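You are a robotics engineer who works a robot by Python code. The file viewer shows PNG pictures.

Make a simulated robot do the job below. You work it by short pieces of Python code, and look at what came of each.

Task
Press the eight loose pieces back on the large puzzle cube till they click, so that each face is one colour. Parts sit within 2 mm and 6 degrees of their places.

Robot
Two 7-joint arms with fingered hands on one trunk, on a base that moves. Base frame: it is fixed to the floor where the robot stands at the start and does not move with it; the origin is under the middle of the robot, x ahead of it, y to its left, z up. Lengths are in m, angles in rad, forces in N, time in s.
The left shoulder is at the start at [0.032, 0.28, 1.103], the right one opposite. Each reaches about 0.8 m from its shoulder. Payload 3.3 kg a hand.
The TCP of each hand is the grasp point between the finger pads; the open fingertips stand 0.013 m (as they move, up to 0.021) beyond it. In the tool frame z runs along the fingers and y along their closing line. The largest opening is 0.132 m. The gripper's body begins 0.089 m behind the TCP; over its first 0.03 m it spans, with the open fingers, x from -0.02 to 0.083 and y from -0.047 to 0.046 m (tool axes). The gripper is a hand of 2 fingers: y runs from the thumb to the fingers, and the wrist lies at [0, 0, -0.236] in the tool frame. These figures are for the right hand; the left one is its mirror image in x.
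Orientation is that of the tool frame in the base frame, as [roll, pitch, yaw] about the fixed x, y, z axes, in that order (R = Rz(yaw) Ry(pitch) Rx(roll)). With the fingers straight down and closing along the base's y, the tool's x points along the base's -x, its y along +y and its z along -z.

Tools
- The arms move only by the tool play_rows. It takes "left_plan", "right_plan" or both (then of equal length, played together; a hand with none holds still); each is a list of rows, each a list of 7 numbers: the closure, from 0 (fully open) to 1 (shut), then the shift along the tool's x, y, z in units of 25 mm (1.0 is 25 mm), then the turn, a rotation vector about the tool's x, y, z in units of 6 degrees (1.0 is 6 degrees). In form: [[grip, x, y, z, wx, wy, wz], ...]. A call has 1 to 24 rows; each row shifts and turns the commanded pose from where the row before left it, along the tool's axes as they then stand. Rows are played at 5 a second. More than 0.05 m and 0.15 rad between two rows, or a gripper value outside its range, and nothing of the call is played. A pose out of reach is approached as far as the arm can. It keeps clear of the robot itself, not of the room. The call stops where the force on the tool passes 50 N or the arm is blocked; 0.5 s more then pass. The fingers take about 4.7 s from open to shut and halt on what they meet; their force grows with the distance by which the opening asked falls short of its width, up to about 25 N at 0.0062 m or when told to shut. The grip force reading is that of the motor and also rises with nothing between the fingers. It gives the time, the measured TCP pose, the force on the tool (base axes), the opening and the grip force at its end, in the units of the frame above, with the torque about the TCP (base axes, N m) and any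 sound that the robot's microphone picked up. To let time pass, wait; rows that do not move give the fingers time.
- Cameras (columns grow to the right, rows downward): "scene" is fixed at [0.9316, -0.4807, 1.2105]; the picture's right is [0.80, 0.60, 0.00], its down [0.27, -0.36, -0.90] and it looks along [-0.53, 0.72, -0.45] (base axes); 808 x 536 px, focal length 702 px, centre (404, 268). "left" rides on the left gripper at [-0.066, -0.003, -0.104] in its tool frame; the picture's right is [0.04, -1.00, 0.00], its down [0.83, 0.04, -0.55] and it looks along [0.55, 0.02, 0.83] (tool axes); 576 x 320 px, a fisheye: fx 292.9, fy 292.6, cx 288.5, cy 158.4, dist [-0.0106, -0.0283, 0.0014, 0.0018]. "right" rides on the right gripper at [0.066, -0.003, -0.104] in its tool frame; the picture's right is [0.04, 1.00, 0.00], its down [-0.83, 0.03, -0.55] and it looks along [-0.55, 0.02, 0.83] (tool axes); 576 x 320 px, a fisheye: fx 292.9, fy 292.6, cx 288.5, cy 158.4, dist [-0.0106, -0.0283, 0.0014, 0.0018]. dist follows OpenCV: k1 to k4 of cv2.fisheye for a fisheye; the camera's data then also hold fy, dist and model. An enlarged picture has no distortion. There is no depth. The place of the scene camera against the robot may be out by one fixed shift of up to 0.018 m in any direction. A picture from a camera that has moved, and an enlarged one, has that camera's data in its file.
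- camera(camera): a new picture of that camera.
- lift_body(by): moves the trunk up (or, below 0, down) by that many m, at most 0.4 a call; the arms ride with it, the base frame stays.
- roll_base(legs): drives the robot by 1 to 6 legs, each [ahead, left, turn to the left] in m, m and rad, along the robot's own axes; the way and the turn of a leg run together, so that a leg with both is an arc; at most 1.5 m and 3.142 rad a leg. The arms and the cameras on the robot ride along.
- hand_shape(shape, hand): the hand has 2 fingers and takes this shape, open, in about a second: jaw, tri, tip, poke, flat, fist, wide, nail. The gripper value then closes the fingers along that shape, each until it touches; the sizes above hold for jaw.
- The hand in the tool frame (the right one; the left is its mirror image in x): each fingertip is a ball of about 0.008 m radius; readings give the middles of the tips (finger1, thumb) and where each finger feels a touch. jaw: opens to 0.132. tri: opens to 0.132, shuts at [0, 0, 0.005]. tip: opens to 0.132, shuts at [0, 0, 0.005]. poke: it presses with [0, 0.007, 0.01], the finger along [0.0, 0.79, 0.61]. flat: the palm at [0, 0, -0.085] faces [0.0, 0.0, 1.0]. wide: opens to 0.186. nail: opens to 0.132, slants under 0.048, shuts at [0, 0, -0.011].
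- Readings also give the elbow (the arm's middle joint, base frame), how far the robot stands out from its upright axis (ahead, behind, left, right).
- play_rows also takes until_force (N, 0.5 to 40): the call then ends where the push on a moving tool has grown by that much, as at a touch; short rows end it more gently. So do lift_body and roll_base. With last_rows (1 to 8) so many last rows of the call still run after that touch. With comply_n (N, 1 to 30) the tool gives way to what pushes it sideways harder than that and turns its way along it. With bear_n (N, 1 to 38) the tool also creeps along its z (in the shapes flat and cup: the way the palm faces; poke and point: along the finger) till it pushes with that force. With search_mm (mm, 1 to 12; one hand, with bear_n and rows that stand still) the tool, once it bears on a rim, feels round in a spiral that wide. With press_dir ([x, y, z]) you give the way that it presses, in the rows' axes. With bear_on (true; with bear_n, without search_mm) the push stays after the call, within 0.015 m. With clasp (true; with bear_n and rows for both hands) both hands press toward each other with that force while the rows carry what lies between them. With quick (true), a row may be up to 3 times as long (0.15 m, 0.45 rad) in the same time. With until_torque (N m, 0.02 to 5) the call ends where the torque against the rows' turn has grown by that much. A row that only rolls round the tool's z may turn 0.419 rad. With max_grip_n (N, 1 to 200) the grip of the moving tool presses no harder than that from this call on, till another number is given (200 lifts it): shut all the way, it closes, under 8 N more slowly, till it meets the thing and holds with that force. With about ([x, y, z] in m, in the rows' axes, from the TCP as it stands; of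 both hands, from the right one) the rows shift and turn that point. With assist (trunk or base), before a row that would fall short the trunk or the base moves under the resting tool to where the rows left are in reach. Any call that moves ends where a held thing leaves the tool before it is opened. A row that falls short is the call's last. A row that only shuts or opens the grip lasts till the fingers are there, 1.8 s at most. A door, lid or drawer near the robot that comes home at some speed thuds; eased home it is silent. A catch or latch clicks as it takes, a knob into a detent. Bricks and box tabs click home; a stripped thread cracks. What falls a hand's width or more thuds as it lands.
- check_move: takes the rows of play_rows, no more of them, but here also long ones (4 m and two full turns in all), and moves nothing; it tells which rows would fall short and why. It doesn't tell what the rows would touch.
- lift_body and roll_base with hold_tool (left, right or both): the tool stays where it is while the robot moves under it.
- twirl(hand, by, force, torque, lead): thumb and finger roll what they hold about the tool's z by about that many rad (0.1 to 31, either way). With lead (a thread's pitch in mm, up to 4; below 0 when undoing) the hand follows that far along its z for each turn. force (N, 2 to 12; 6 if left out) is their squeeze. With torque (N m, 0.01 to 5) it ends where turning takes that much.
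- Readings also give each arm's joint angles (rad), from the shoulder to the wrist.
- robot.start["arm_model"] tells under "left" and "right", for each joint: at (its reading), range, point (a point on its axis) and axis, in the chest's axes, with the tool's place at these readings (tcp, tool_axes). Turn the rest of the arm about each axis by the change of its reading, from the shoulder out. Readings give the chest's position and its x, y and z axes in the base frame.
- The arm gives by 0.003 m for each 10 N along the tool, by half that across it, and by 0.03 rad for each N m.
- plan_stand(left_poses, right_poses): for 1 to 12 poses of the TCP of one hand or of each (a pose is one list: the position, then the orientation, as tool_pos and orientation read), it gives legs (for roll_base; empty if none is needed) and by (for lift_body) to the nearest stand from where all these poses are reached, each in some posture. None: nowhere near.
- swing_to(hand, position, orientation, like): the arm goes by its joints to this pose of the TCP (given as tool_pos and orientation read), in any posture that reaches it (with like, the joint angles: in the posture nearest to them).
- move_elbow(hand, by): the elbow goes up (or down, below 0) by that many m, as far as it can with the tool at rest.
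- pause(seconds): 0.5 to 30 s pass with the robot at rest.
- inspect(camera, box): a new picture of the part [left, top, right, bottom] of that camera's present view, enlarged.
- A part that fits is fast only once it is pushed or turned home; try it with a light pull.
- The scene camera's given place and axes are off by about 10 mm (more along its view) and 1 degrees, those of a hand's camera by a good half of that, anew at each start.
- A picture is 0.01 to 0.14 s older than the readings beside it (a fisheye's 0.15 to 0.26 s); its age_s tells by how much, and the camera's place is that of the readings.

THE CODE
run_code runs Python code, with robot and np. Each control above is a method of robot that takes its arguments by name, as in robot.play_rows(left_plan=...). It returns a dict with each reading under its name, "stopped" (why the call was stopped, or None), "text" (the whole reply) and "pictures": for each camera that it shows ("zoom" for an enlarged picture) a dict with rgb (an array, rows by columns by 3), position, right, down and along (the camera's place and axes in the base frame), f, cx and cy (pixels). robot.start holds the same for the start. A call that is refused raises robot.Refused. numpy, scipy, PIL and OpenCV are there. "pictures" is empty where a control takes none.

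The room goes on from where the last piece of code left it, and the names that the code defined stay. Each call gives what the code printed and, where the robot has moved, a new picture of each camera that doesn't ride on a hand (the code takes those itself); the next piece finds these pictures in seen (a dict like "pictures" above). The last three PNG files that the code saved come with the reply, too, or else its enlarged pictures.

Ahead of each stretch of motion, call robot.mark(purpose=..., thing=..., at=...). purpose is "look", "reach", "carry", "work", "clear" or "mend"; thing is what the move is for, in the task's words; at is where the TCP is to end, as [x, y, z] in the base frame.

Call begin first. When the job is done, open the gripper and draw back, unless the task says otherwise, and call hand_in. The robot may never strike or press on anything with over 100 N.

Request:
begin()

```text
The code runs in /workdir/runs/start0.
t: 0.0
left_tool_pos: [0.3125, 0.1512, 1.061]
left_orientation: [-3.142, -0.001, -3.14]
left_contact_force: [0.4, 0.0, -1.1]
left_torque: [-0.01, -0.01, -0.02]
left_grip_width: 0.1318
left_grip_force: 0.1
left_shape: jaw
left_fingertips: [[0.0002, 0.0742, 0.0052], [0.0004, -0.0757, 0.0043]]
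left_joint angles: [2.587, 0.302, -1.756, 1.826, -1.461, 0.908, -1.653]
left_elbow: [0.2009, 0.3404, 1.3344]
right_tool_pos: [0.3387, -0.0733, 1.0746]
right_orientation: [3.141, -0.002, -3.141]
right_contact_force: [-0.7, 0.6, -0.7]
right_torque: [0.01, -0.02, -0.02]
right_grip_width: 0.1318
right_grip_force: 0.2
right_shape: jaw
right_fingertips: [[-0.0004, 0.0738, 0.0048], [0.0002, -0.0738, 0.0047]]
right_joint angles: [2.602, -0.028, -1.857, 1.424, -1.463, 1.002, 1.36]
right_elbow: [0.2011, -0.2474, 1.3371]
trunk travel left (down, up): [-0.385, 0.376]
robot x, y, heading: [-0.0002, -0.0005, -0.002]
stands out: [0.403, 0.28, 0.396, 0.336]
chest position: [0.0157, 0.0012, 1.1028]
chest axes: [[0.9981, 0.0, -0.0619], [0.0, 1.0, -0.0005], [0.0619, 0.0005, 0.9981]]
at 0 s; pictures: scene
```

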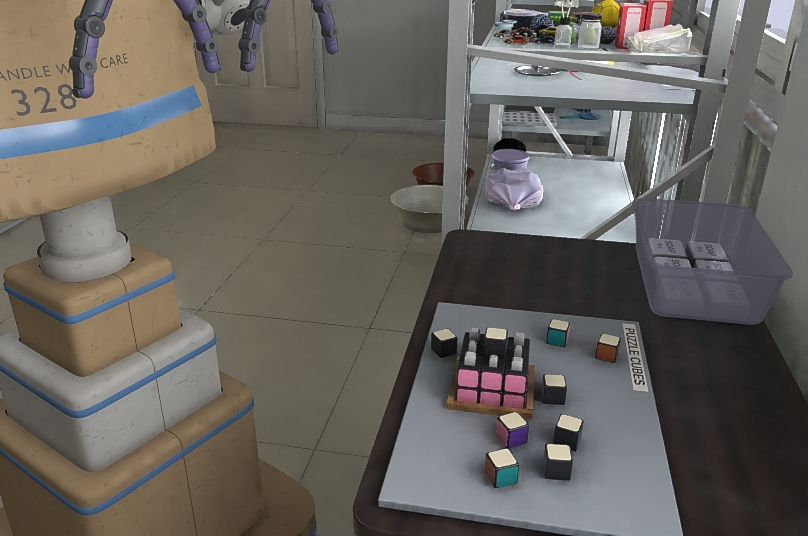

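```python
from PIL import Image
import json
print(robot.start.keys())
print({k:v for k,v in robot.start['pictures']['scene'].items() if k!='rgb'})
print(robot.start['arm_model'])
r=robot.inspect(camera='scene',box=[410,300,650,500])
Z0=r['pictures']['zoom']; print({k:v for k,v in Z0.items() if k!='rgb'}, Z0['rgb'].shape)
print(r['text'])
Image.fromarray(Z0['rgb']).save('z0.png')
for c in ['left','right']:
    r=robot.camera(camera=c); p=r['pictures'][c]; print({k:v for k,v in p.items() if k!='rgb'})
    Image.fromarray(p['rgb']).save(c+'.png')
```

```text
dict_keys(['stopped', 'text', 't', 'left_tool_pos', 'left_orientation', 'left_contact_force', 'left_torque', 'left_grip_width', 'left_grip_force', 'left_shape', 'left_fingertips', 'left_joint angles', 'left_elbow', 'right_tool_pos', 'right_orientation', 'right_contact_force', 'right_torque', 'right_grip_width', 'right_grip_force', 'right_shape', 'right_fingertips', 'right_joint angles', 'right_elbow', 'trunk travel left (down, up)', 'robot x, y, heading', 'stands out', 'chest position', 'chest axes', 'pictures', 'arm_model'])
{'position': array([ 0.9316, -0.4807,  1.2105]), 'right': array([0.8021, 0.5972, 0.    ]), 'down': array([ 0.2659, -0.3571, -0.8954]), 'along': array([-0.5347,  0.7182, -0.4453]), 'f': 702.3, 'cx': 404.0, 'cy': 268.0, 'age_s': 0.045}
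{'left': {'at': [2.58693, 0.30124, -1.75563, 1.82474, -1.45997, 0.90722, -1.65335], 'range': [[-1.15192, 2.96706], [-0.40143, 2.56563], [-2.56563, 2.56563], [0.03491, 2.51327], [-1.46608, 1.46608], [-2.00713, 2.00713], [-3.00197, 3.00197]], 'point': [[0.0163, 0.2136, 0.0009], [0.0163, 0.2796, 0.0009], [0.06, 0.3055, 0.072], [0.1707, 0.3393, 0.2422], [0.221, 0.1461, 0.2541], [0.2793, 0.1508, 0.2142], [0.2828, 0.1508, 0.1593]], 'axis': [[0.0, -1.0, -0.0005], [-0.8518, -0.0003, 0.5238], [-0.5002, -0.2963, -0.8136], [0.8087, 0.1758, -0.5613], [-0.5619, -0.0509, -0.8256], [-0.0833, 0.9965, -0.0048], [-0.0643, -0.0006, 0.9979]], 'slides': [False, False, False, False, False, False, False], 'tcp': [0.2945, 0.1509, -0.0217], 'tool_axes': [[-0.9979, -0.0009, -0.0643], [-0.0009, 1.0, 0.0005], [0.0643, 0.0006, -0.9979]]}, 'right': {'at': [2.60211, -0.02793, -1.8572, 1.42332, -1.46171, 1.00182, 1.35891], 'range': [[-1.15192, 2.96706], [-0.40143, 2.56563], [-2.56563, 2.56563], [0.03491, 2.51327], [-1.46608, 1.46608], [-2.00713, 2.00713], [-3.00197, 3.00197]], 'point': [[0.0163, -0.2148, 0.0007], [0.0163, -0.2808, 0.0006], [0.0609, -0.2784, 0.0757], [0.1715, -0.2457, 0.2462], [0.2446, -0.0603, 0.2633], [0.3052, -0.0728, 0.2289], [0.3087, -0.0727, 0.1741]], 'axis': [[0.0, -1.0, -0.0005], [0.8597, 0.0003, -0.5109], [0.5107, 0.0274, 0.8593], [-0.8287, 0.2821, 0.4834], [0.4715, -0.1138, 0.8745], [0.2097, 0.9777, 0.0141], [0.0643, 0.0006, -0.9979]], 'slides': [False, False, False, False, False, False, False], 'tcp': [0.3204, -0.0726, -0.0069], 'tool_axes': [[-0.9979, -0.0002, -0.0643], [-0.0002, 1.0, 0.0006], [0.0643, 0.0006, -0.9979]]}}
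{'position': array([ 0.9316, -0.4807,  1.2105]), 'right': array([0.8021, 0.5972, 0.    ]), 'down': array([ 0.2659, -0.3571, -0.8954]), 'along': array([-0.5347,  0.7182, -0.4453]), 'f': 1882.1, 'cx': 66.3, 'cy': -85.8, 'age_s': 0.045} (536, 808, 3)
2.68 times; it has an f, cx and cy of its own
{'position': array([0.3776, 0.1498, 1.1656]), 'right': array([-0.0406, -0.9992,  0.001 ]), 'down': array([-0.832 ,  0.0344,  0.5539]), 'along': array([-0.5534,  0.0216, -0.8326]), 'f': 292.9, 'cx': 288.5, 'cy': 158.4, 'fy': 292.6, 'dist': array([-0.0106, -0.0283,  0.0014,  0.0018]), 'model': 'fisheye', 'age_s': 0.208}
{'position': array([ 0.2717, -0.0746,  1.1776]), 'right': array([-4.150e-02,  9.992e-01, -9.000e-04]), 'down': array([0.8333, 0.0351, 0.5517]), 'along': array([ 0.5513,  0.0221, -0.8341]), 'f': 292.9, 'cx': 288.5, 'cy': 158.4, 'fy': 292.6, 'dist': array([-0.0106, -0.0283,  0.0014,  0.0018]), 'model': 'fisheye', 'age_s': 0.16}
at 0 s; pictures: z0.png, left.png, right.png
```

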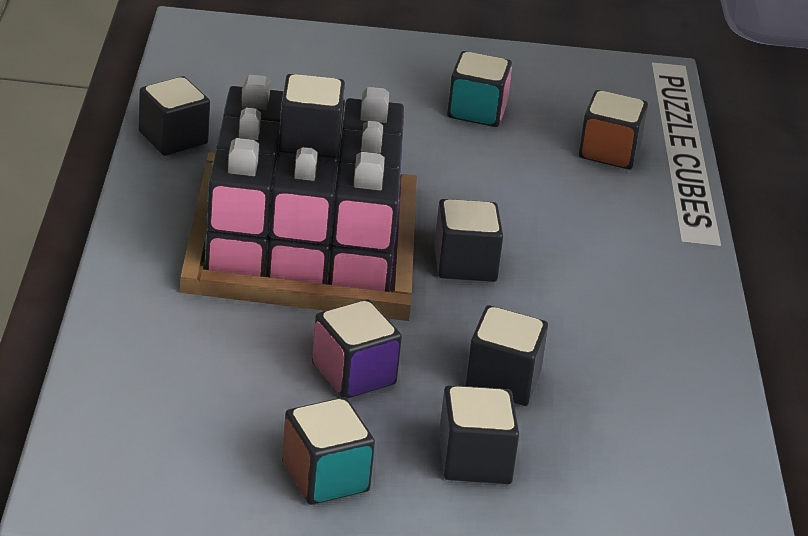

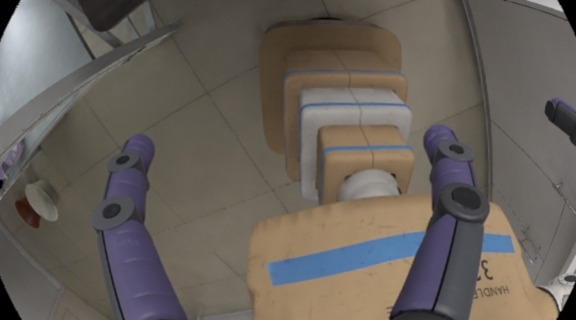

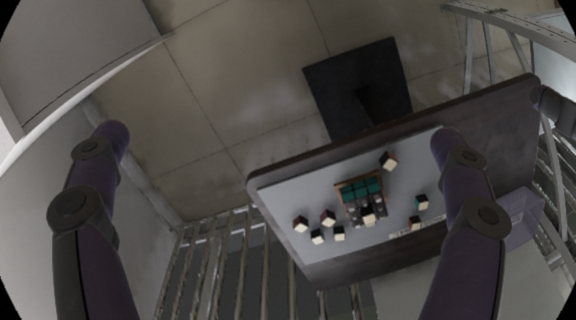

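```python
r=robot.inspect(camera='scene',box=[425,315,575,415]); Z1=r['pictures']['zoom']; Image.fromarray(Z1['rgb']).save('z1.png')
r=robot.inspect(camera='scene',box=[465,400,615,500]); Z2=r['pictures']['zoom']; Image.fromarray(Z2['rgb']).save('z2.png')
r=robot.inspect(camera='right',box=[280,140,460,255]); Z3=r['pictures']['zoom']; Image.fromarray(Z3['rgb']).save('z3.png'); print({k:v for k,v in Z3.items() if k!='rgb'}, Z3['rgb'].shape)
```

```text
{'position': array([ 0.2717, -0.0746,  1.1776]), 'right': array([-4.150e-02,  9.992e-01, -9.000e-04]), 'down': array([0.8333, 0.0351, 0.5517]), 'along': array([ 0.5513,  0.0221, -0.8341]), 'f': 784.8, 'cx': 23.4, 'cy': 160.3, 'age_s': 0.16} (576, 576, 3)
at 0 s; pictures: z1.png, z2.png, z3.png
```

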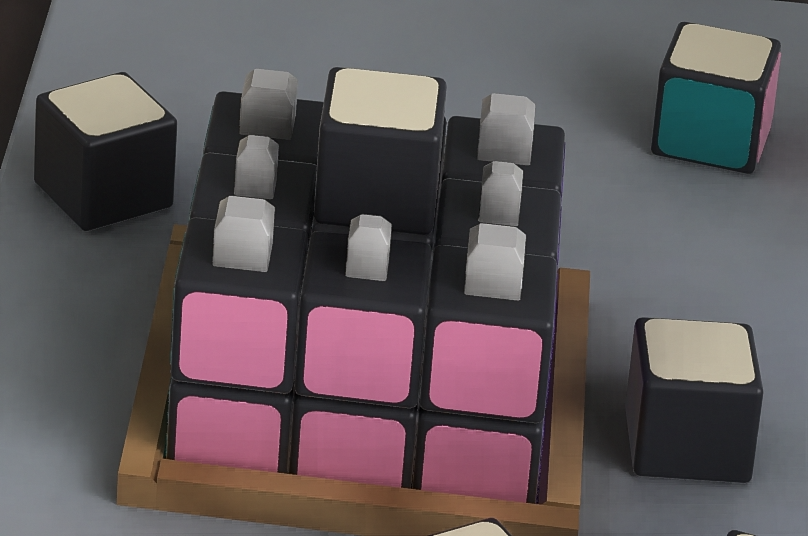

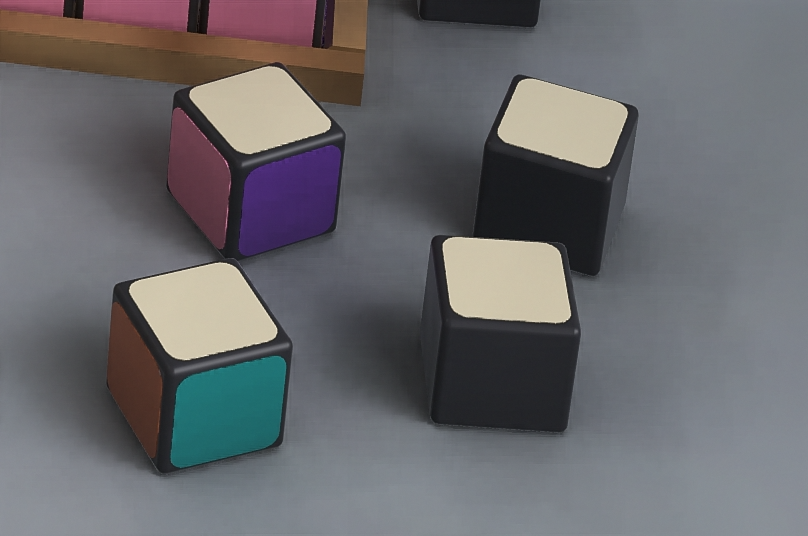

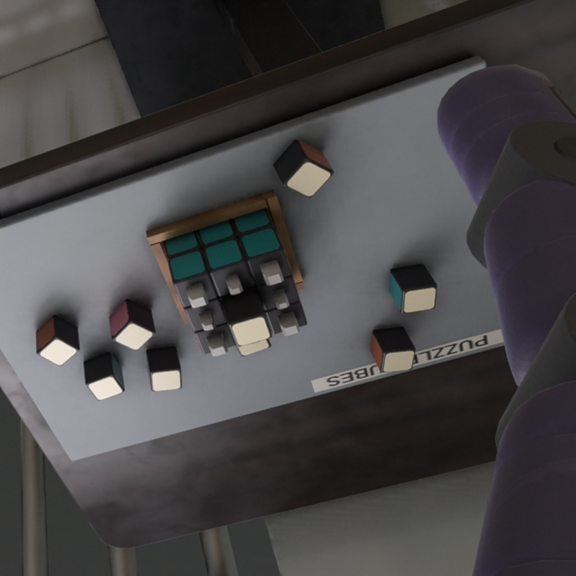

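```python
import cv2
from scipy.spatial.transform import Rotation as Rot
from scipy.optimize import least_squares
def ray(p,u,v):
    if p.get('model')=='fisheye':
        K=np.array([[p['f'],0,p['cx']],[0,p['fy'],p['cy']],[0,0,1.]])
        x,y=cv2.fisheye.undistortPoints(np.array([[[u,v]]],float),K,np.array(p['dist']))[0,0]
    else:
        x=(u-p['cx'])/p['f']; y=(v-p['cy'])/p['f']
    d=x*np.array(p['right'])+y*np.array(p['down'])+np.array(p['along'])
    return np.array(p['position']),d/np.linalg.norm(d)
def tri(rs):
    A=np.zeros((3,3));b=np.zeros(3)
    for o,d in rs:
        M=np.eye(3)-np.outer(d,d);A+=M;b+=M@o
    X=np.linalg.solve(A,b)
    return X,[np.linalg.norm(np.cross(X-o,d)) for o,d in rs]
def onz(p,u,v,z):
    o,d=ray(p,u,v);return o+d*(z-o[2])/d[2]
sc=dict(A=(175,92),B=(482,66),C=(617,105),D=(470,215),E=(359,322),F=(511,328),G=(331,423),H=(481,408),M=(314,89))
rc=dict(A=(309,179),B=(419,299),C=(399,361),E=(133,335),F=(166,380),G=(58,352),H=(105,387),M=(251,331))
for k in rc:
    X,e=tri([ray(Z0,*sc[k]),ray(Z3,*rc[k])]);print(k,X.round(4),np.round(e,4))
r=robot.inspect(camera='scene',box=[0,0,360,120]); Zf=r['pictures']['zoom']; Image.fromarray(Zf['rgb']).save('z1.png')
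r=robot.inspect(camera='right',box=[285,195,355,255]); Z4=r['pictures']['zoom']; Image.fromarray(Z4['rgb']).save('z2.png')
r=robot.inspect(camera='scene',box=[520,300,655,390]); Z5=r['pictures']['zoom']; Image.fromarray(Z5['rgb']).save('z3.png')
```

```text
A [0.547  0.1166 0.7706] [0.0003 0.0003]
B [0.6457 0.2188 0.7703] [0.0005 0.0005]
C [0.7076 0.2233 0.7708] [0.0007 0.0007]
E [0.6896 0.0226 0.7714] [0.0005 0.0005]
F [0.7357 0.0529 0.7717] [0. 0.]
G [ 0.7084 -0.0311  0.7722] [0.0002 0.0002]
H [0.7456 0.0073 0.7715] [0. 0.]
M [0.6323 0.0851 0.8195] [0.0005 0.0005]
at 0 s; pictures: z1.png, z2.png, z3.png
```

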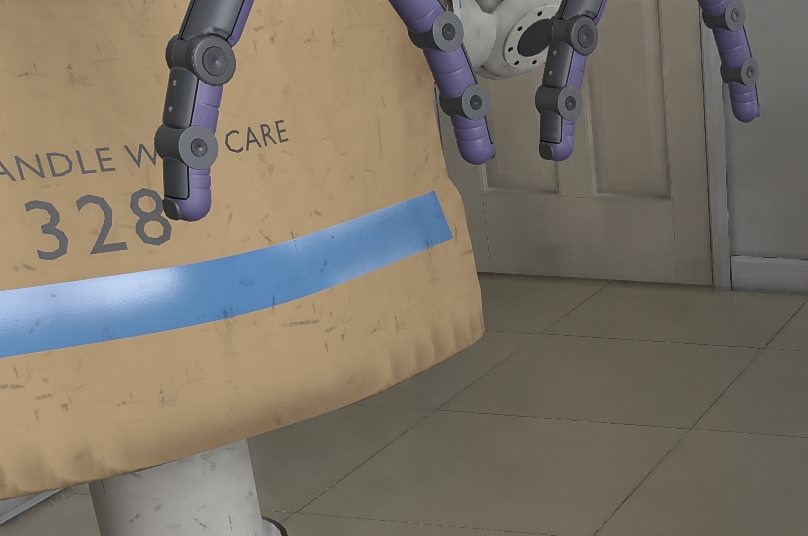

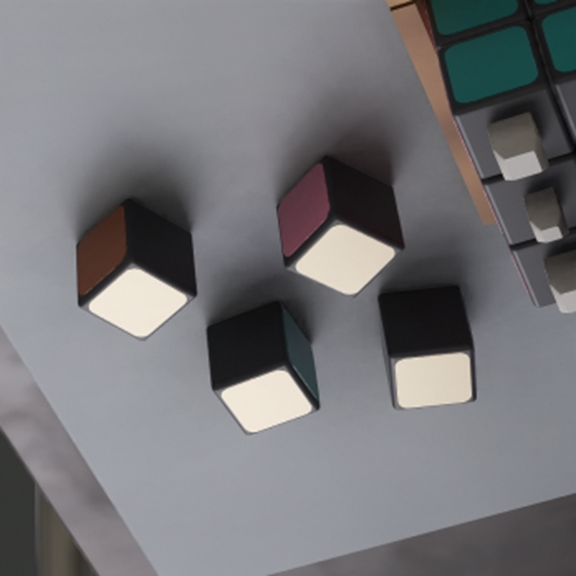

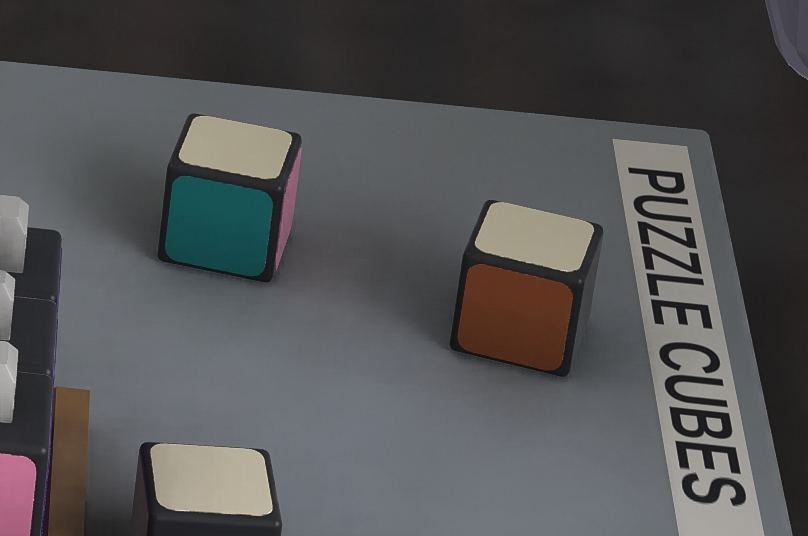

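```python
from scipy import ndimage as ndi
def rays(p,uv):
    uv=np.asarray(uv,float).reshape(-1,2)
    if p.get('model')=='fisheye':
        K=np.array([[p['f'],0,p['cx']],[0,p['fy'],p['cy']],[0,0,1.]])
        xy=cv2.fisheye.undistortPoints(uv.reshape(-1,1,2),K,np.array(p['dist'])).reshape(-1,2)
    else:
        xy=(uv-[p['cx'],p['cy']])/p['f']
    d=xy[:,:1]*np.array(p['right'])+xy[:,1:]*np.array(p['down'])+np.array(p['along'])
    return d/np.linalg.norm(d,axis=1,keepdims=True)
def onplane(p,uv,z):
    d=rays(p,uv);o=np.array(p['position']);return o+d*((z-o[2])/d[:,2:3])
def proj(p,X):
    X=np.asarray(X,float).reshape(-1,3)-np.array(p['position'])
    c=X@np.array([p['right'],p['down'],p['along']]).T
    if p.get('model')=='fisheye':
        rr=np.hypot(c[:,0],c[:,1]);th=np.arctan2(rr,c[:,2]);k=p['dist']
        td=th*(1+k[0]*th**2+k[1]*th**4+k[2]*th**6+k[3]*th**8)
        return np.c_[p['cx']+p['f']*td*c[:,0]/rr,p['cy']+p['fy']*td*c[:,1]/rr]
    return c[:,:2]/c[:,2:]*p['f']+[p['cx'],p['cy']]
def blob(p,uv,tol=28,n=72):
    im=p['rgb'].astype(float); g=ndi.gaussian_filter(im,(1,1,0))
    u,v=int(round(uv[0])),int(round(uv[1]))
    c=np.median(g[v-2:v+3,u-2:u+3].reshape(-1,3),0)
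    m=np.linalg.norm(g-c,axis=2)<tol*1.7
    lab,_=ndi.label(m); m=ndi.binary_fill_holes(lab==lab[v,u])
    cs,_=cv2.findContours(m.astype(np.uint8),cv2.RETR_EXTERNAL,cv2.CHAIN_APPROX_NONE)
    C=max(cs,key=len)[:,0,:].astype(float)
    Cs=ndi.gaussian_filter1d(C,2.5,axis=0,mode='wrap')
    T=np.roll(Cs,-1,0)-np.roll(Cs,1,0);T/=np.linalg.norm(T,axis=1,keepdims=True)+1e-9
    N=np.c_[T[:,1],-T[:,0]]
    if np.mean(np.sum(N*(Cs-Cs.mean(0)),1))<0:N=-N
    L=im@(c/np.linalg.norm(c)); L=ndi.gaussian_filter(L,0.8)
    s=np.arange(-3,5.01,0.1);out=[]
    for i in np.linspace(0,len(Cs),n,endpoint=False).astype(int):
        P=Cs[i]+s[:,None]*N[i]
        if P[:,0].min()<1 or P[:,1].min()<1 or P[:,0].max()>im.shape[1]-2 or P[:,1].max()>im.shape[0]-2: continue
        pr=ndi.map_coordinates(L,[P[:,1],P[:,0]],order=1)
        gr=-ndi.gaussian_filter1d(np.gradient(pr),5)
        out.append(P[np.argmax(gr)])
    return np.array(out)
def sdf(P,x,y,a,h,r):
    c,s=np.cos(a),np.sin(a)
    q=np.abs((P[:,:2]-[x,y])@np.array([[c,-s],[s,c]]))-(h-r)
    return np.linalg.norm(np.maximum(q,0),axis=1)+np.minimum(q.max(1),0)-r
def fitsq(P):
    best=None
    for a0 in (0,0.4,0.8,1.2):
        f=least_squares(lambda t:sdf(P,*t)*1e3,[*P[:,:2].mean(0),a0,0.0105,0.003],loss='soft_l1',f_scale=0.2,x_scale=[1e-3,1e-3,.05,1e-3,1e-3])
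        if best is None or f.cost<best.cost:best=f
    t=best.x.copy();t[2]%=np.pi/2
    return t,np.std(best.fun)
S0=robot.start['pictures']['scene']
SC={}
for k in sc:
    z=0.8195 if k=='M' else 0.771
    X=onz(Z0,*sc[k],z);u,v=proj(S0,X)[0]
    p=robot.inspect(camera='scene',box=[int(u-67),int(v-40),int(u+67),int(v+49)])['pictures']['zoom']
    C=blob(p,proj(p,X)[0]);SC[k]=(p,C)
    t,e=fitsq(onplane(p,C,z));print(k,t[:2].round(4),round(np.degrees(t[2]),1),(t[3:]*1e3).round(2),round(e,3))
im=SC['D'][0]['rgb'].astype(float)
Image.fromarray((255*(im/255)**0.6).astype(np.uint8)).save('z1.png')
Image.fromarray(SC['M'][0]['rgb']).save('z2.png')
r=robot.inspect(camera='right',box=[335,145,425,235]); Z6=r['pictures']['zoom']; Image.fromarray(Z6['rgb']).save('z3.png')
```

```text
A [0.5474 0.1153] 63.4 [10.19  2.99] 0.059
B [0.6462 0.2169] 14.5 [10.21  3.32] 0.077
C [0.708  0.2207] 11.0 [10.19  3.25] 0.057
D [0.6929 0.1088] 30.6 [10.17  3.12] 0.085
E [0.6893 0.0234] 59.9 [10.21  3.2 ] 0.072
F [0.7353 0.0529] 10.9 [10.15  3.05] 0.044
G [ 0.7075 -0.0297] 54.5 [10.21  3.23] 0.068
H [0.7454 0.0082] 31.2 [10.18  3.17] 0.072
M [0.6324 0.0838] 25.4 [10.23  3.26] 0.082
at 0 s; pictures: z1.png, z2.png, z3.png
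```

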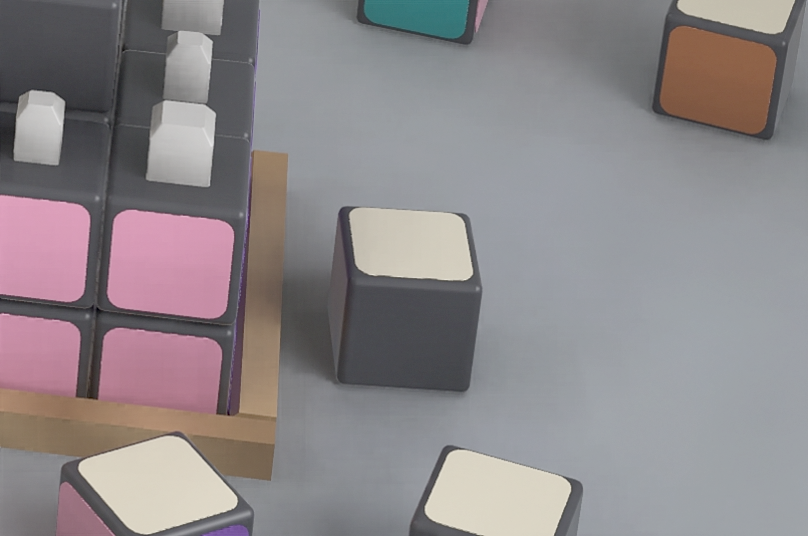

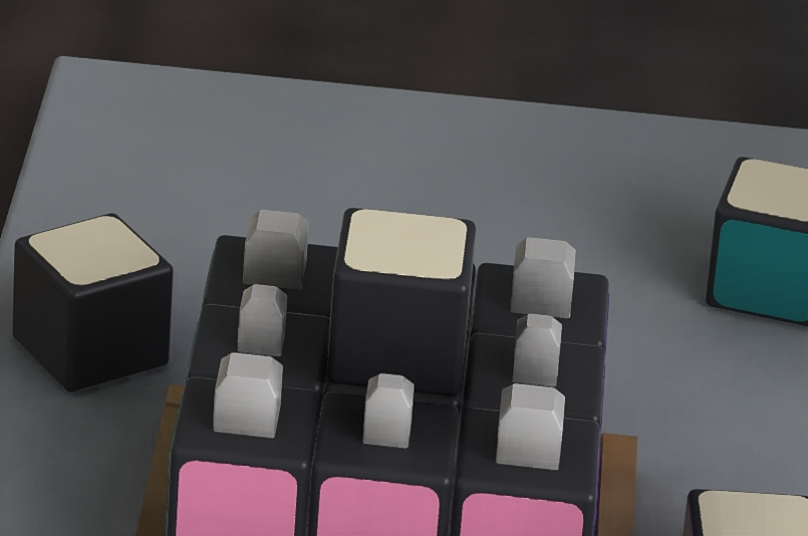

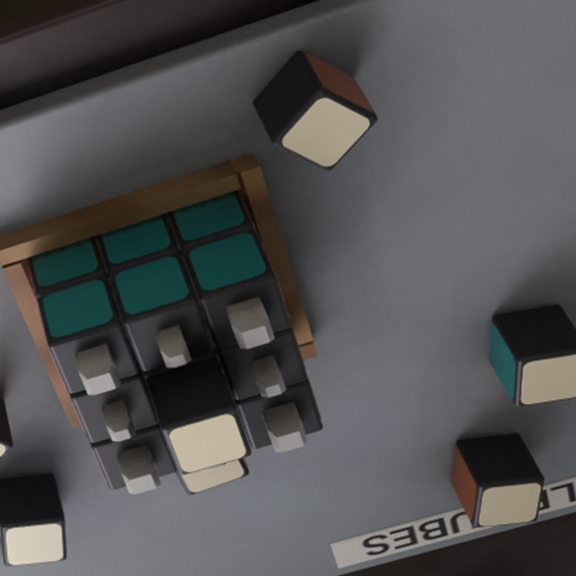

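```python
R0=robot.camera(camera='right')['pictures']['right'];L0=robot.camera(camera='left')['pictures']['left']
print('table',onplane(S0,[(358,490),(447,235),(640,243),(770,325)],0.74).round(3))
print('table r',onplane(R0,[(250,180),(530,78),(320,290)],0.74).round(3))
print('foot',onplane(R0,[(303,68),(393,36),(412,112),(332,138)],0.01).round(3))
print('base',onplane(L0,[(262,30),(400,28),(330,19)],0.15).round(3), onplane(L0,[(262,30),(400,28),(330,19)],0.25).round(3))
print('shelf feet',onplane(R0,[(445,5),(466,85),(495,78)],0.0).round(3))
# peg measures in the plane of the pink-side peg faces
p=SC['M'][0]; a=np.radians(25.4); U=np.array([np.cos(a),np.sin(a),0]);V=np.array([-np.sin(a),np.cos(a),0]);M=np.array([0.6324,0.0838,0.8195])
def onv(p,uv,v):
    d=rays(p,uv);o=np.array(p['position']);X=o+d*((v-(o-M)@V)/(d@V))[:,None];X=X-M
    return np.c_[X@U,X@V,X[:,2]]*1e3
print(onv(p,[(498,465),(559,469),(500,412),(563,416),(510,398),(555,401)],-0.0242-0.0054).round(1))
print(onv(p,[(510,398),(555,401)],-0.0242-0.0038).round(1))
print(onv(p,[(364,444),(409,447),(365,400),(412,403)],-0.0242-0.004).round(1))
print(onv(p,[(375,383),(403,384)],-0.0242-0.0024).round(1))
for uv in [(234,340),(359,355),(486,368)]:
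    C=blob(Z1,uv);P=onv(Z1,C,-0.0365)/1e3
    t,e=fitsq(P[:,[0,2]]);print((t*[1e3,1e3,57.3,1e3,1e3]).round(2),e)
Image.fromarray(p['rgb'][340:480,340:600]).resize((1300,700),Image.BICUBIC).save('z1.png')
im=SC['D'][0]['rgb'].astype(float)[190:400,310:500]
Image.fromarray(np.clip(im*2.5,0,255).astype(np.uint8)).resize((760,840),Image.BICUBIC).save('z2.png')
Image.fromarray(R0['rgb']).resize((1152,640),Image.BICUBIC).save('z3.png')
```

```text
table [[ 0.607 -0.115  0.74 ]
 [ 0.35   0.42   0.74 ]
 [ 0.619  0.58   0.74 ]
 [ 0.845  0.428  0.74 ]]
table r [[ 0.613 -0.134  0.74 ]
 [ 0.345  0.417  0.74 ]
 [ 1.008  0.046  0.74 ]]
foot [[ 0.598 -0.003  0.01 ]
 [ 0.425  0.359  0.01 ]
 [ 0.762  0.516  0.01 ]
 [ 0.922  0.152  0.01 ]]
base [[ 0.233  0.245  0.15 ]
 [ 0.243 -0.243  0.15 ]
 [ 0.265  0.012  0.15 ]] [[ 0.247  0.236  0.25 ]
 [ 0.257 -0.204  0.25 ]
 [ 0.276  0.026  0.25 ]]
shelf feet [[0.241 0.588 0.   ]
 [0.593 0.788 0.   ]
 [0.525 0.967 0.   ]]
[[ 19.5 -29.6 -23.9]
 [ 29.7 -29.6 -23.3]
 [ 19.1 -29.6 -13.1]
 [ 29.6 -29.6 -12.5]
 [ 20.6 -29.6 -10.1]
 [ 28.1 -29.6  -9.7]]
[[ 20.5 -28.  -11.2]
 [ 28.1 -28.  -10.8]]
[[ -3.4 -28.2 -23.6]
 [  4.2 -28.2 -23.2]
 [ -3.8 -28.2 -14.6]
 [  4.2 -28.2 -14.2]]
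[[ -2.3 -26.6 -12. ]
 [  2.4 -26.6 -11.6]]
[-24.13 -35.25  89.83  10.19   3.12] 0.044832181552556014
[ 6.000e-02 -3.529e+01  8.977e+01  1.018e+01  3.080e+00] 0.045691861708639765
[ 24.24 -35.31  89.77  10.18   3.11] 0.04938708779548489
at 0 s; pictures: z1.png, z2.png, z3.png
```

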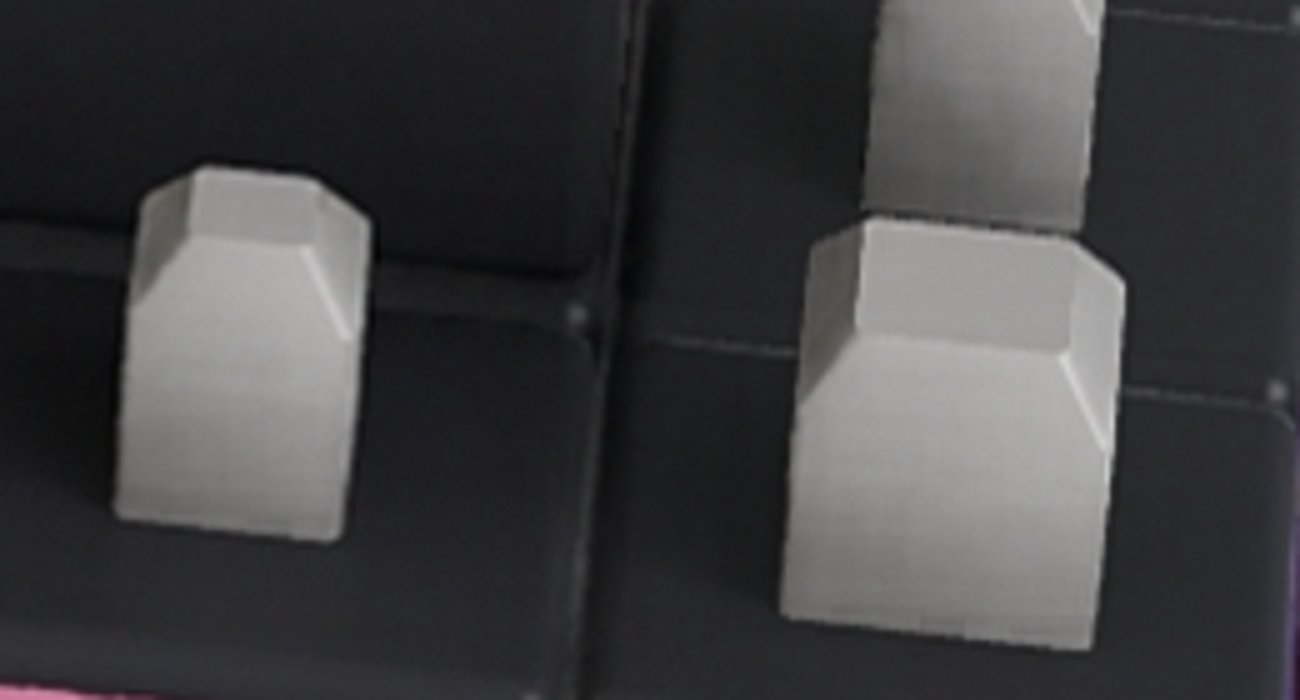

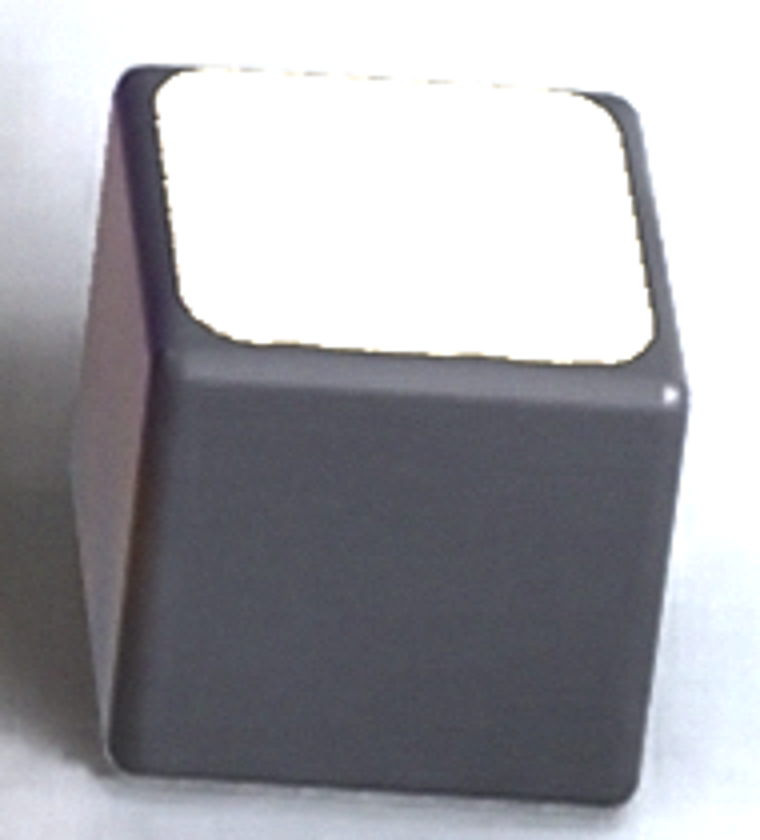

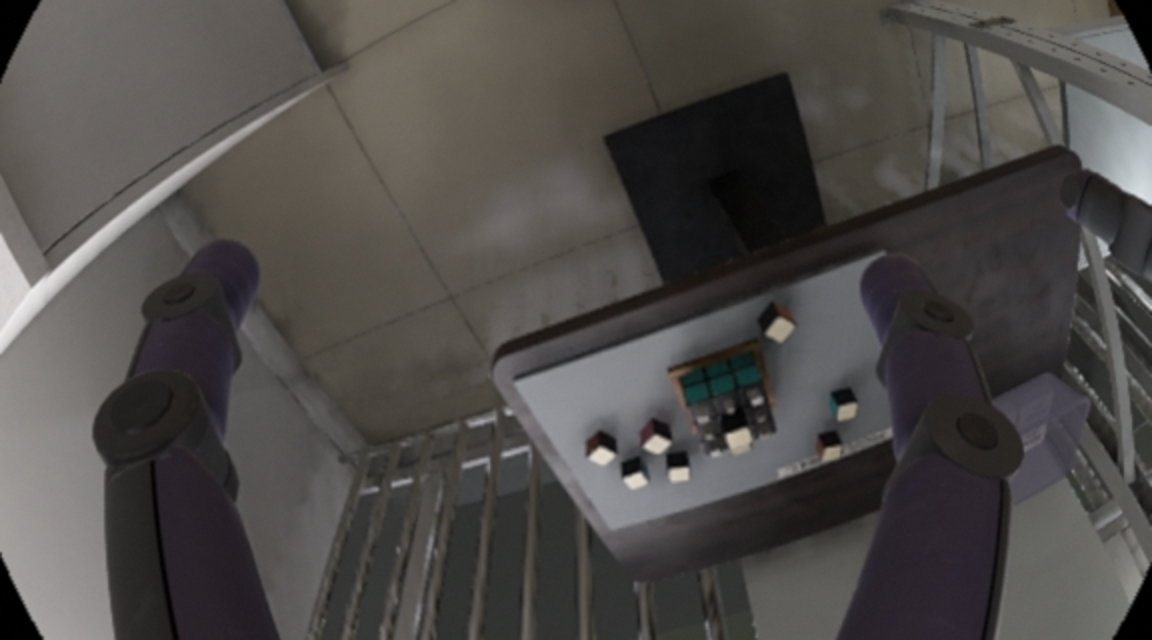

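```python
def uv_(X): X=np.atleast_2d(X); return np.c_[X@U,X@V,X[:,2]].round(3)
print('wall',uv_(onplane(R0,[(172,34),(143,0),(180,228),(85,105)],0.0)))
print('post',uv_(onplane(R0,[(445,5)],0.0)), uv_(tri([ray(S0,456,100),(np.array([0.241,0.588,0]),np.array([0,0,1.]))])[0]))
def Rpsi(psi): return Rot.from_euler('xyz',[np.pi,0,np.pi+np.radians(psi)]).as_matrix()
def eul(R): return Rot.from_matrix(R).as_euler('xyz')
PC={}
for k in sc:
    z=0.8195 if k=='M' else 0.771
    t,e=fitsq(onplane(*SC[k],z));PC[k]=np.array([t[0],t[1],z,np.degrees(t[2])]);print(k,uv_(PC[k][:3]))
poses=[[*PC[k][:3],*eul(Rpsi(25))] for k in PC]+[[*PC['C'][:2],0.87,*eul(Rpsi(25))],[*PC['M'][:2],0.89,*eul(Rpsi(25))]]
print(robot.plan_stand(right_poses=poses)['text'])
AM=robot.start['arm_model']['right']
def fk(q):
    R=np.eye(3);t=np.zeros(3);pts=[]
    for i in range(7):
        p=np.array(AM['point'][i]);a=np.array(AM['axis'][i]);pts.append(R@p+t)
        Ri=Rot.from_rotvec(a/np.linalg.norm(a)*(q[i]-AM['at'][i])).as_matrix()
        t=R@(p-Ri@p)+t;R=R@Ri
    return R@np.array(AM['tcp'])+t,R@np.array(AM['tool_axes']).T,np.array(pts)
print(fk(AM['at']))
Image.fromarray(L0['rgb']).resize((1152,640),Image.BICUBIC).save('z3.png')
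```

```text
wall [[ 0.168 -0.693  0.   ]
 [-0.039 -0.739  0.   ]
 [ 1.145 -1.316  0.   ]
 [ 0.209 -1.334  0.   ]]
post [[0.47  0.428 0.   ]] [[0.475 0.428 0.918]]
A [[ 0.544 -0.131  0.771]]
B [[ 0.677 -0.081  0.771]]
C [[ 0.734 -0.104  0.771]]
D [[ 0.673 -0.199  0.771]]
E [[ 0.633 -0.275  0.771]]
F [[ 0.687 -0.268  0.771]]
G [[ 0.626 -0.33   0.771]]
H [[ 0.677 -0.312  0.771]]
M [[ 0.607 -0.196  0.82 ]]
legs: [[0.15, 0.225, 0.0], [0.0, 0.0, 0.524]]
by: 0.0
(array([ 0.3204, -0.0726, -0.0069]), array([[-9.979e-01, -2.000e-04,  6.430e-02],
       [-2.000e-04,  1.000e+00,  6.000e-04],
       [-6.430e-02,  6.000e-04, -9.979e-01]]), array([[ 0.0163, -0.2148,  0.0007],
       [ 0.0163, -0.2808,  0.0006],
       [ 0.0609, -0.2784,  0.0757],
       [ 0.1715, -0.2457,  0.2462],
       [ 0.2446, -0.0603,  0.2633],
       [ 0.3052, -0.0728,  0.2289],
       [ 0.3087, -0.0727,  0.1741]]))
at 0 s; pictures: scene, z3.png
```

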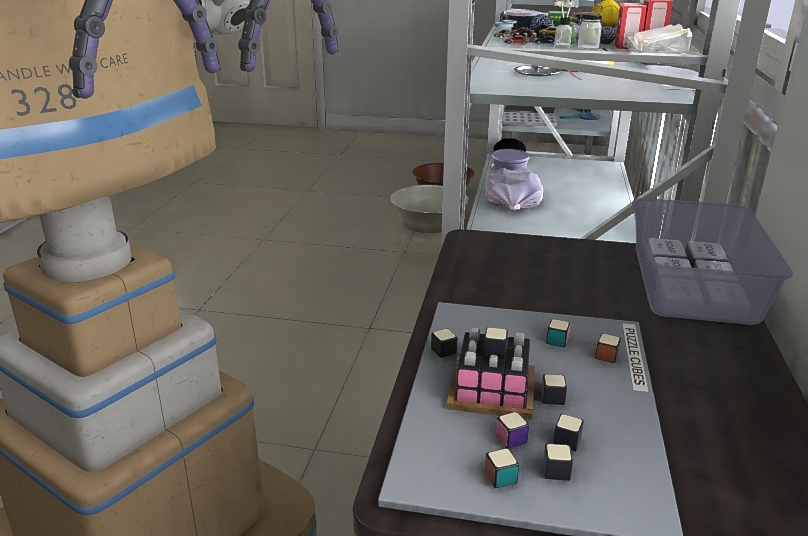

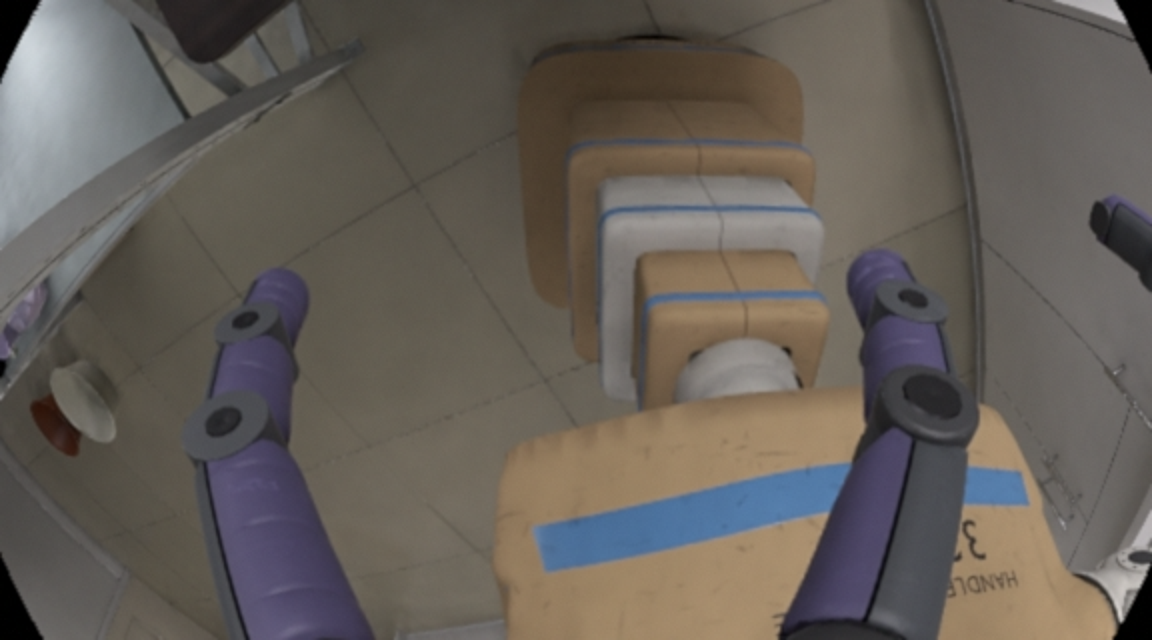

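```python
RG=np.array(AM['range'])
Rc0=np.array(robot.start['chest axes']).T; pc0=np.array(robot.start['chest position'])
def Rz(d): return Rot.from_euler('z',d,degrees=True).as_matrix()
def ik(P,R,q0,pc,Rc,w=0.01,mid=0.01):
    Pl=Rc.T@(P-pc);Rl=Rc.T@R
    qm=RG.mean(1);qs=(RG[:,1]-RG[:,0])/2
    def f(q):
        t,Rr,_=fk(q)
        return np.r_[(t-Pl)*10,Rot.from_matrix(Rl.T@Rr).as_rotvec()*2,w*(q-q0),mid*(((q-qm)/qs)**3)[:6]]
    s=least_squares(f,np.clip(q0,RG[:,0]+1e-3,RG[:,1]-1e-3),bounds=(RG[:,0],RG[:,1]))
    return s.x,np.linalg.norm(s.fun[:6]),Rc@fk(s.x)[2][3]+pc
for (bu,bv,h) in [(0.19,0.0,40),(0.2,0.02,35)]:
    b=bu*U+bv*V;pc=b+Rz(h)@pc0;Rc=Rz(h)@Rc0
    print(bu,bv,h,b)
    q=np.array(AM['at'])
    P0=b+Rz(h)@np.array(robot.start['right_tool_pos']);print(' tcp',uv_(P0))
    for s in np.linspace(0.2,1,5):
        q,e,el=ik(P0+(M+[0,0,0.06]-P0)*s,Rpsi(h),q,pc,Rc)
    for k in 'MABCDEGH':
        q2,e,el=ik(PC[k][:3],Rpsi(h),q,pc,Rc);print(' ',k,q2.round(2),round(e,4),uv_(el))
print(robot.check_move(right_plan=[[0,0,-4,8,0,0,0]]))
```

```text
0.19 0.0 40 [0.17163371 0.08149768 0.        ]
 tcp [[0.536 0.014 1.075]]
  M [ 2.12  0.7  -2.2   2.06 -1.14  0.19  1.28] 0.0 [[ 0.544 -0.374  1.2  ]]
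  A [ 1.95  0.47 -2.14  2.19 -1.07  0.    1.64] 0.0001 [[ 0.572 -0.304  1.173]]
  B [ 1.89  0.26 -2.19  1.45 -1.05  0.31  1.19] 0.0001 [[ 0.578 -0.242  1.16 ]]
  C [ 1.85  0.21 -2.29  1.13 -1.03  0.48  0.97] 0.0003 [[ 0.578 -0.229  1.148]]
  D [ 1.94  0.62 -2.23  1.68 -1.08  0.2   1.03] 0.0001 [[ 0.564 -0.348  1.163]]
  E [ 2.01  0.92 -2.26  1.92 -1.14  0.09  0.94] 0.0 [[ 0.528 -0.426  1.158]]
  G [ 2.06  1.09 -2.29  1.91 -1.19  0.07  0.76] 0.0001 [[ 0.496 -0.466  1.149]]
  H [ 2.    0.92 -2.3   1.66 -1.13  0.18  0.7 ] 0.0001 [[ 0.528 -0.426  1.156]]
0.2 0.02 35 [0.17208836 0.10385373 0.        ]
 tcp [[0.546 0.004 1.075]]
  M [ 2.11  0.64 -2.19  2.01 -1.13  0.21  1.29] 0.0 [[ 0.528 -0.367  1.202]]
  A [ 1.95  0.44 -2.13  2.16 -1.06  0.01  1.65] 0.0001 [[ 0.556 -0.306  1.174]]
  B [ 1.88  0.19 -2.19  1.4  -1.05  0.33  1.22] 0.0001 [[ 0.565 -0.235  1.159]]
  C [ 1.84  0.12 -2.31  1.05 -1.02  0.52  1.  ] 0.0003 [[ 0.566 -0.216  1.145]]
  D [ 1.93  0.55 -2.23  1.62 -1.06  0.23  1.05] 0.0001 [[ 0.551 -0.338  1.163]]
  E [ 1.99  0.83 -2.26  1.85 -1.11  0.12  0.96] 0.0 [[ 0.513 -0.414  1.161]]
  G [ 2.03  0.99 -2.29  1.83 -1.15  0.11  0.78] 0.0 [[ 0.484 -0.451  1.154]]
  H [ 1.97  0.82 -2.3   1.58 -1.1   0.23  0.73] 0.0001 [[ 0.517 -0.41   1.158]]
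{'stopped': None, 'text': 'every row is in reach\nright fingertips at the last pose, as now bent (base frame): [[0.338, -0.098, 0.871], [0.338, -0.246, 0.87]]', 'every row is in reach': '', 'right fingertips at the last pose, as now bent (base frame)': [[0.338, -0.098, 0.871], [0.338, -0.246, 0.87]], 'pictures': {}}
at 0 s; pictures: scene
```

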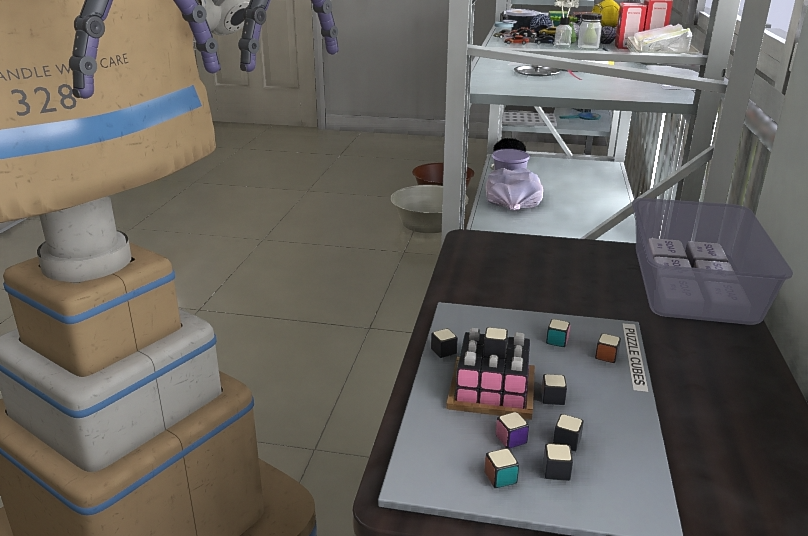

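```python
b=0.165*U+0.045*V
robot.mark(purpose='reach',thing='loose pieces of the puzzle cube',at=(b+Rz(38)@np.array(robot.start['right_tool_pos'])).round(3).tolist())
r=robot.roll_base(legs=[[0.162,0.064,float(np.radians(38))]]);print(r['text']);LAST=r
R1=robot.camera(camera='right')['pictures']['right']
Image.fromarray(R1['rgb']).resize((1152,640),Image.BICUBIC).save('z3.png')
print(proj(R1,[PC[k][:3] for k in PC]).round(0))
```

```text
t: 2.2
left_tool_pos: [0.2838, 0.4169, 1.0608]
left_orientation: [-3.141, 0.0, -2.491]
left_contact_force: [0.0, 0.0, -0.2]
left_torque: [-0.02, -0.02, -0.02]
left_grip_width: 0.1318
left_grip_force: 0.1
left_shape: jaw
left_fingertips: [[0.0002, 0.0742, 0.0052], [0.0004, -0.0757, 0.0043]]
left_joint angles: [2.588, 0.302, -1.754, 1.826, -1.461, 0.909, -1.653]
left_elbow: [0.0823, 0.4993, 1.3339]
right_tool_pos: [0.4413, 0.2556, 1.0751]
right_orientation: [-3.141, 0.0, -2.49]
right_contact_force: [-0.2, -0.2, -0.6]
right_torque: [0.0, 0.02, -0.02]
right_grip_width: 0.1318
right_grip_force: 0.0
right_shape: jaw
right_fingertips: [[-0.0004, 0.0738, 0.0048], [0.0002, -0.0738, 0.0047]]
right_joint angles: [2.604, -0.028, -1.855, 1.426, -1.463, 1.004, 1.36]
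right_elbow: [0.4366, 0.035, 1.34]
trunk travel left (down, up): [-0.385, 0.376]
robot x, y, heading: [0.1313, 0.1078, 0.643]
stands out: [0.402, 0.312, 0.396, 0.336]
chest position: [0.1407, 0.1178, 1.1032]
chest axes: [[0.7953, 0.6032, -0.0613], [-0.6043, 0.7968, -0.0003], [0.0486, 0.0373, 0.9981]]
[[167.  38.]
 [189. 122.]
 [175. 149.]
 [126. 108.]
 [ 91.  81.]
 [ 95. 109.]
 [ 69.  74.]
 [ 77. 101.]
 [113.  82.]]
at 2 s; pictures: scene, z3.png
```

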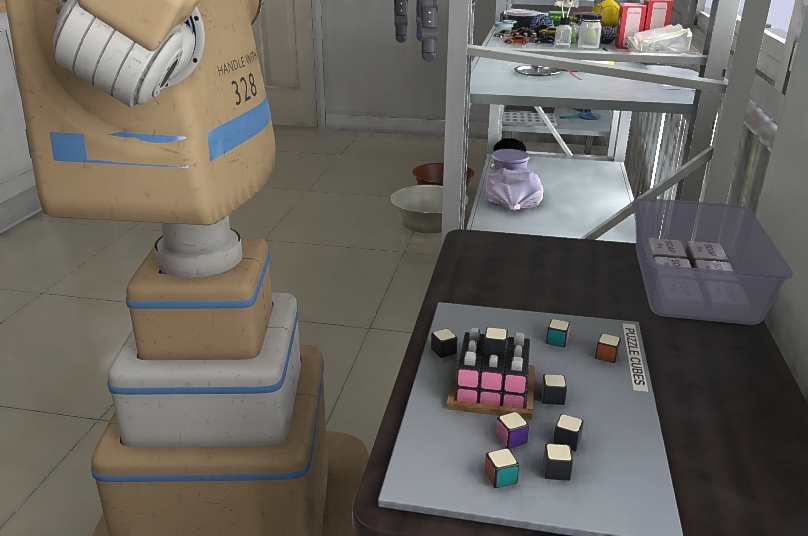

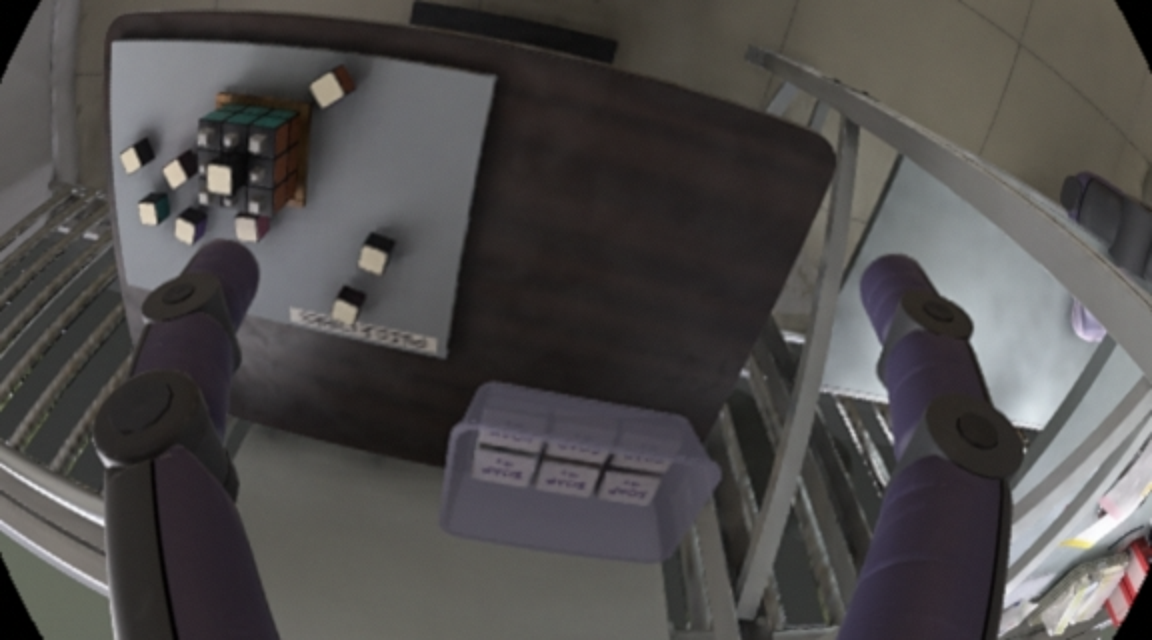

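```python
Z7=robot.inspect(camera='right',box=[55,35,160,135])['pictures']['zoom'];print({k:v for k,v in Z7.items() if k!='rgb'})
def gam(im,g=0.7): return (255*(im/255.)**g).astype(np.uint8)
Image.fromarray(gam(Z7['rgb'])).resize((1000,1000),Image.BICUBIC).save('z1.png')
```

```text
{'position': array([0.3894, 0.2134, 1.178 ]), 'right': array([-0.6357,  0.7719, -0.0012]), 'down': array([0.643 , 0.5304, 0.5525]), 'along': array([ 0.427 ,  0.3505, -0.8335]), 'f': 813.0, 'cx': 959.8, 'cy': 576.6, 'age_s': 0.166}
at 2 s; pictures: z1.png
```

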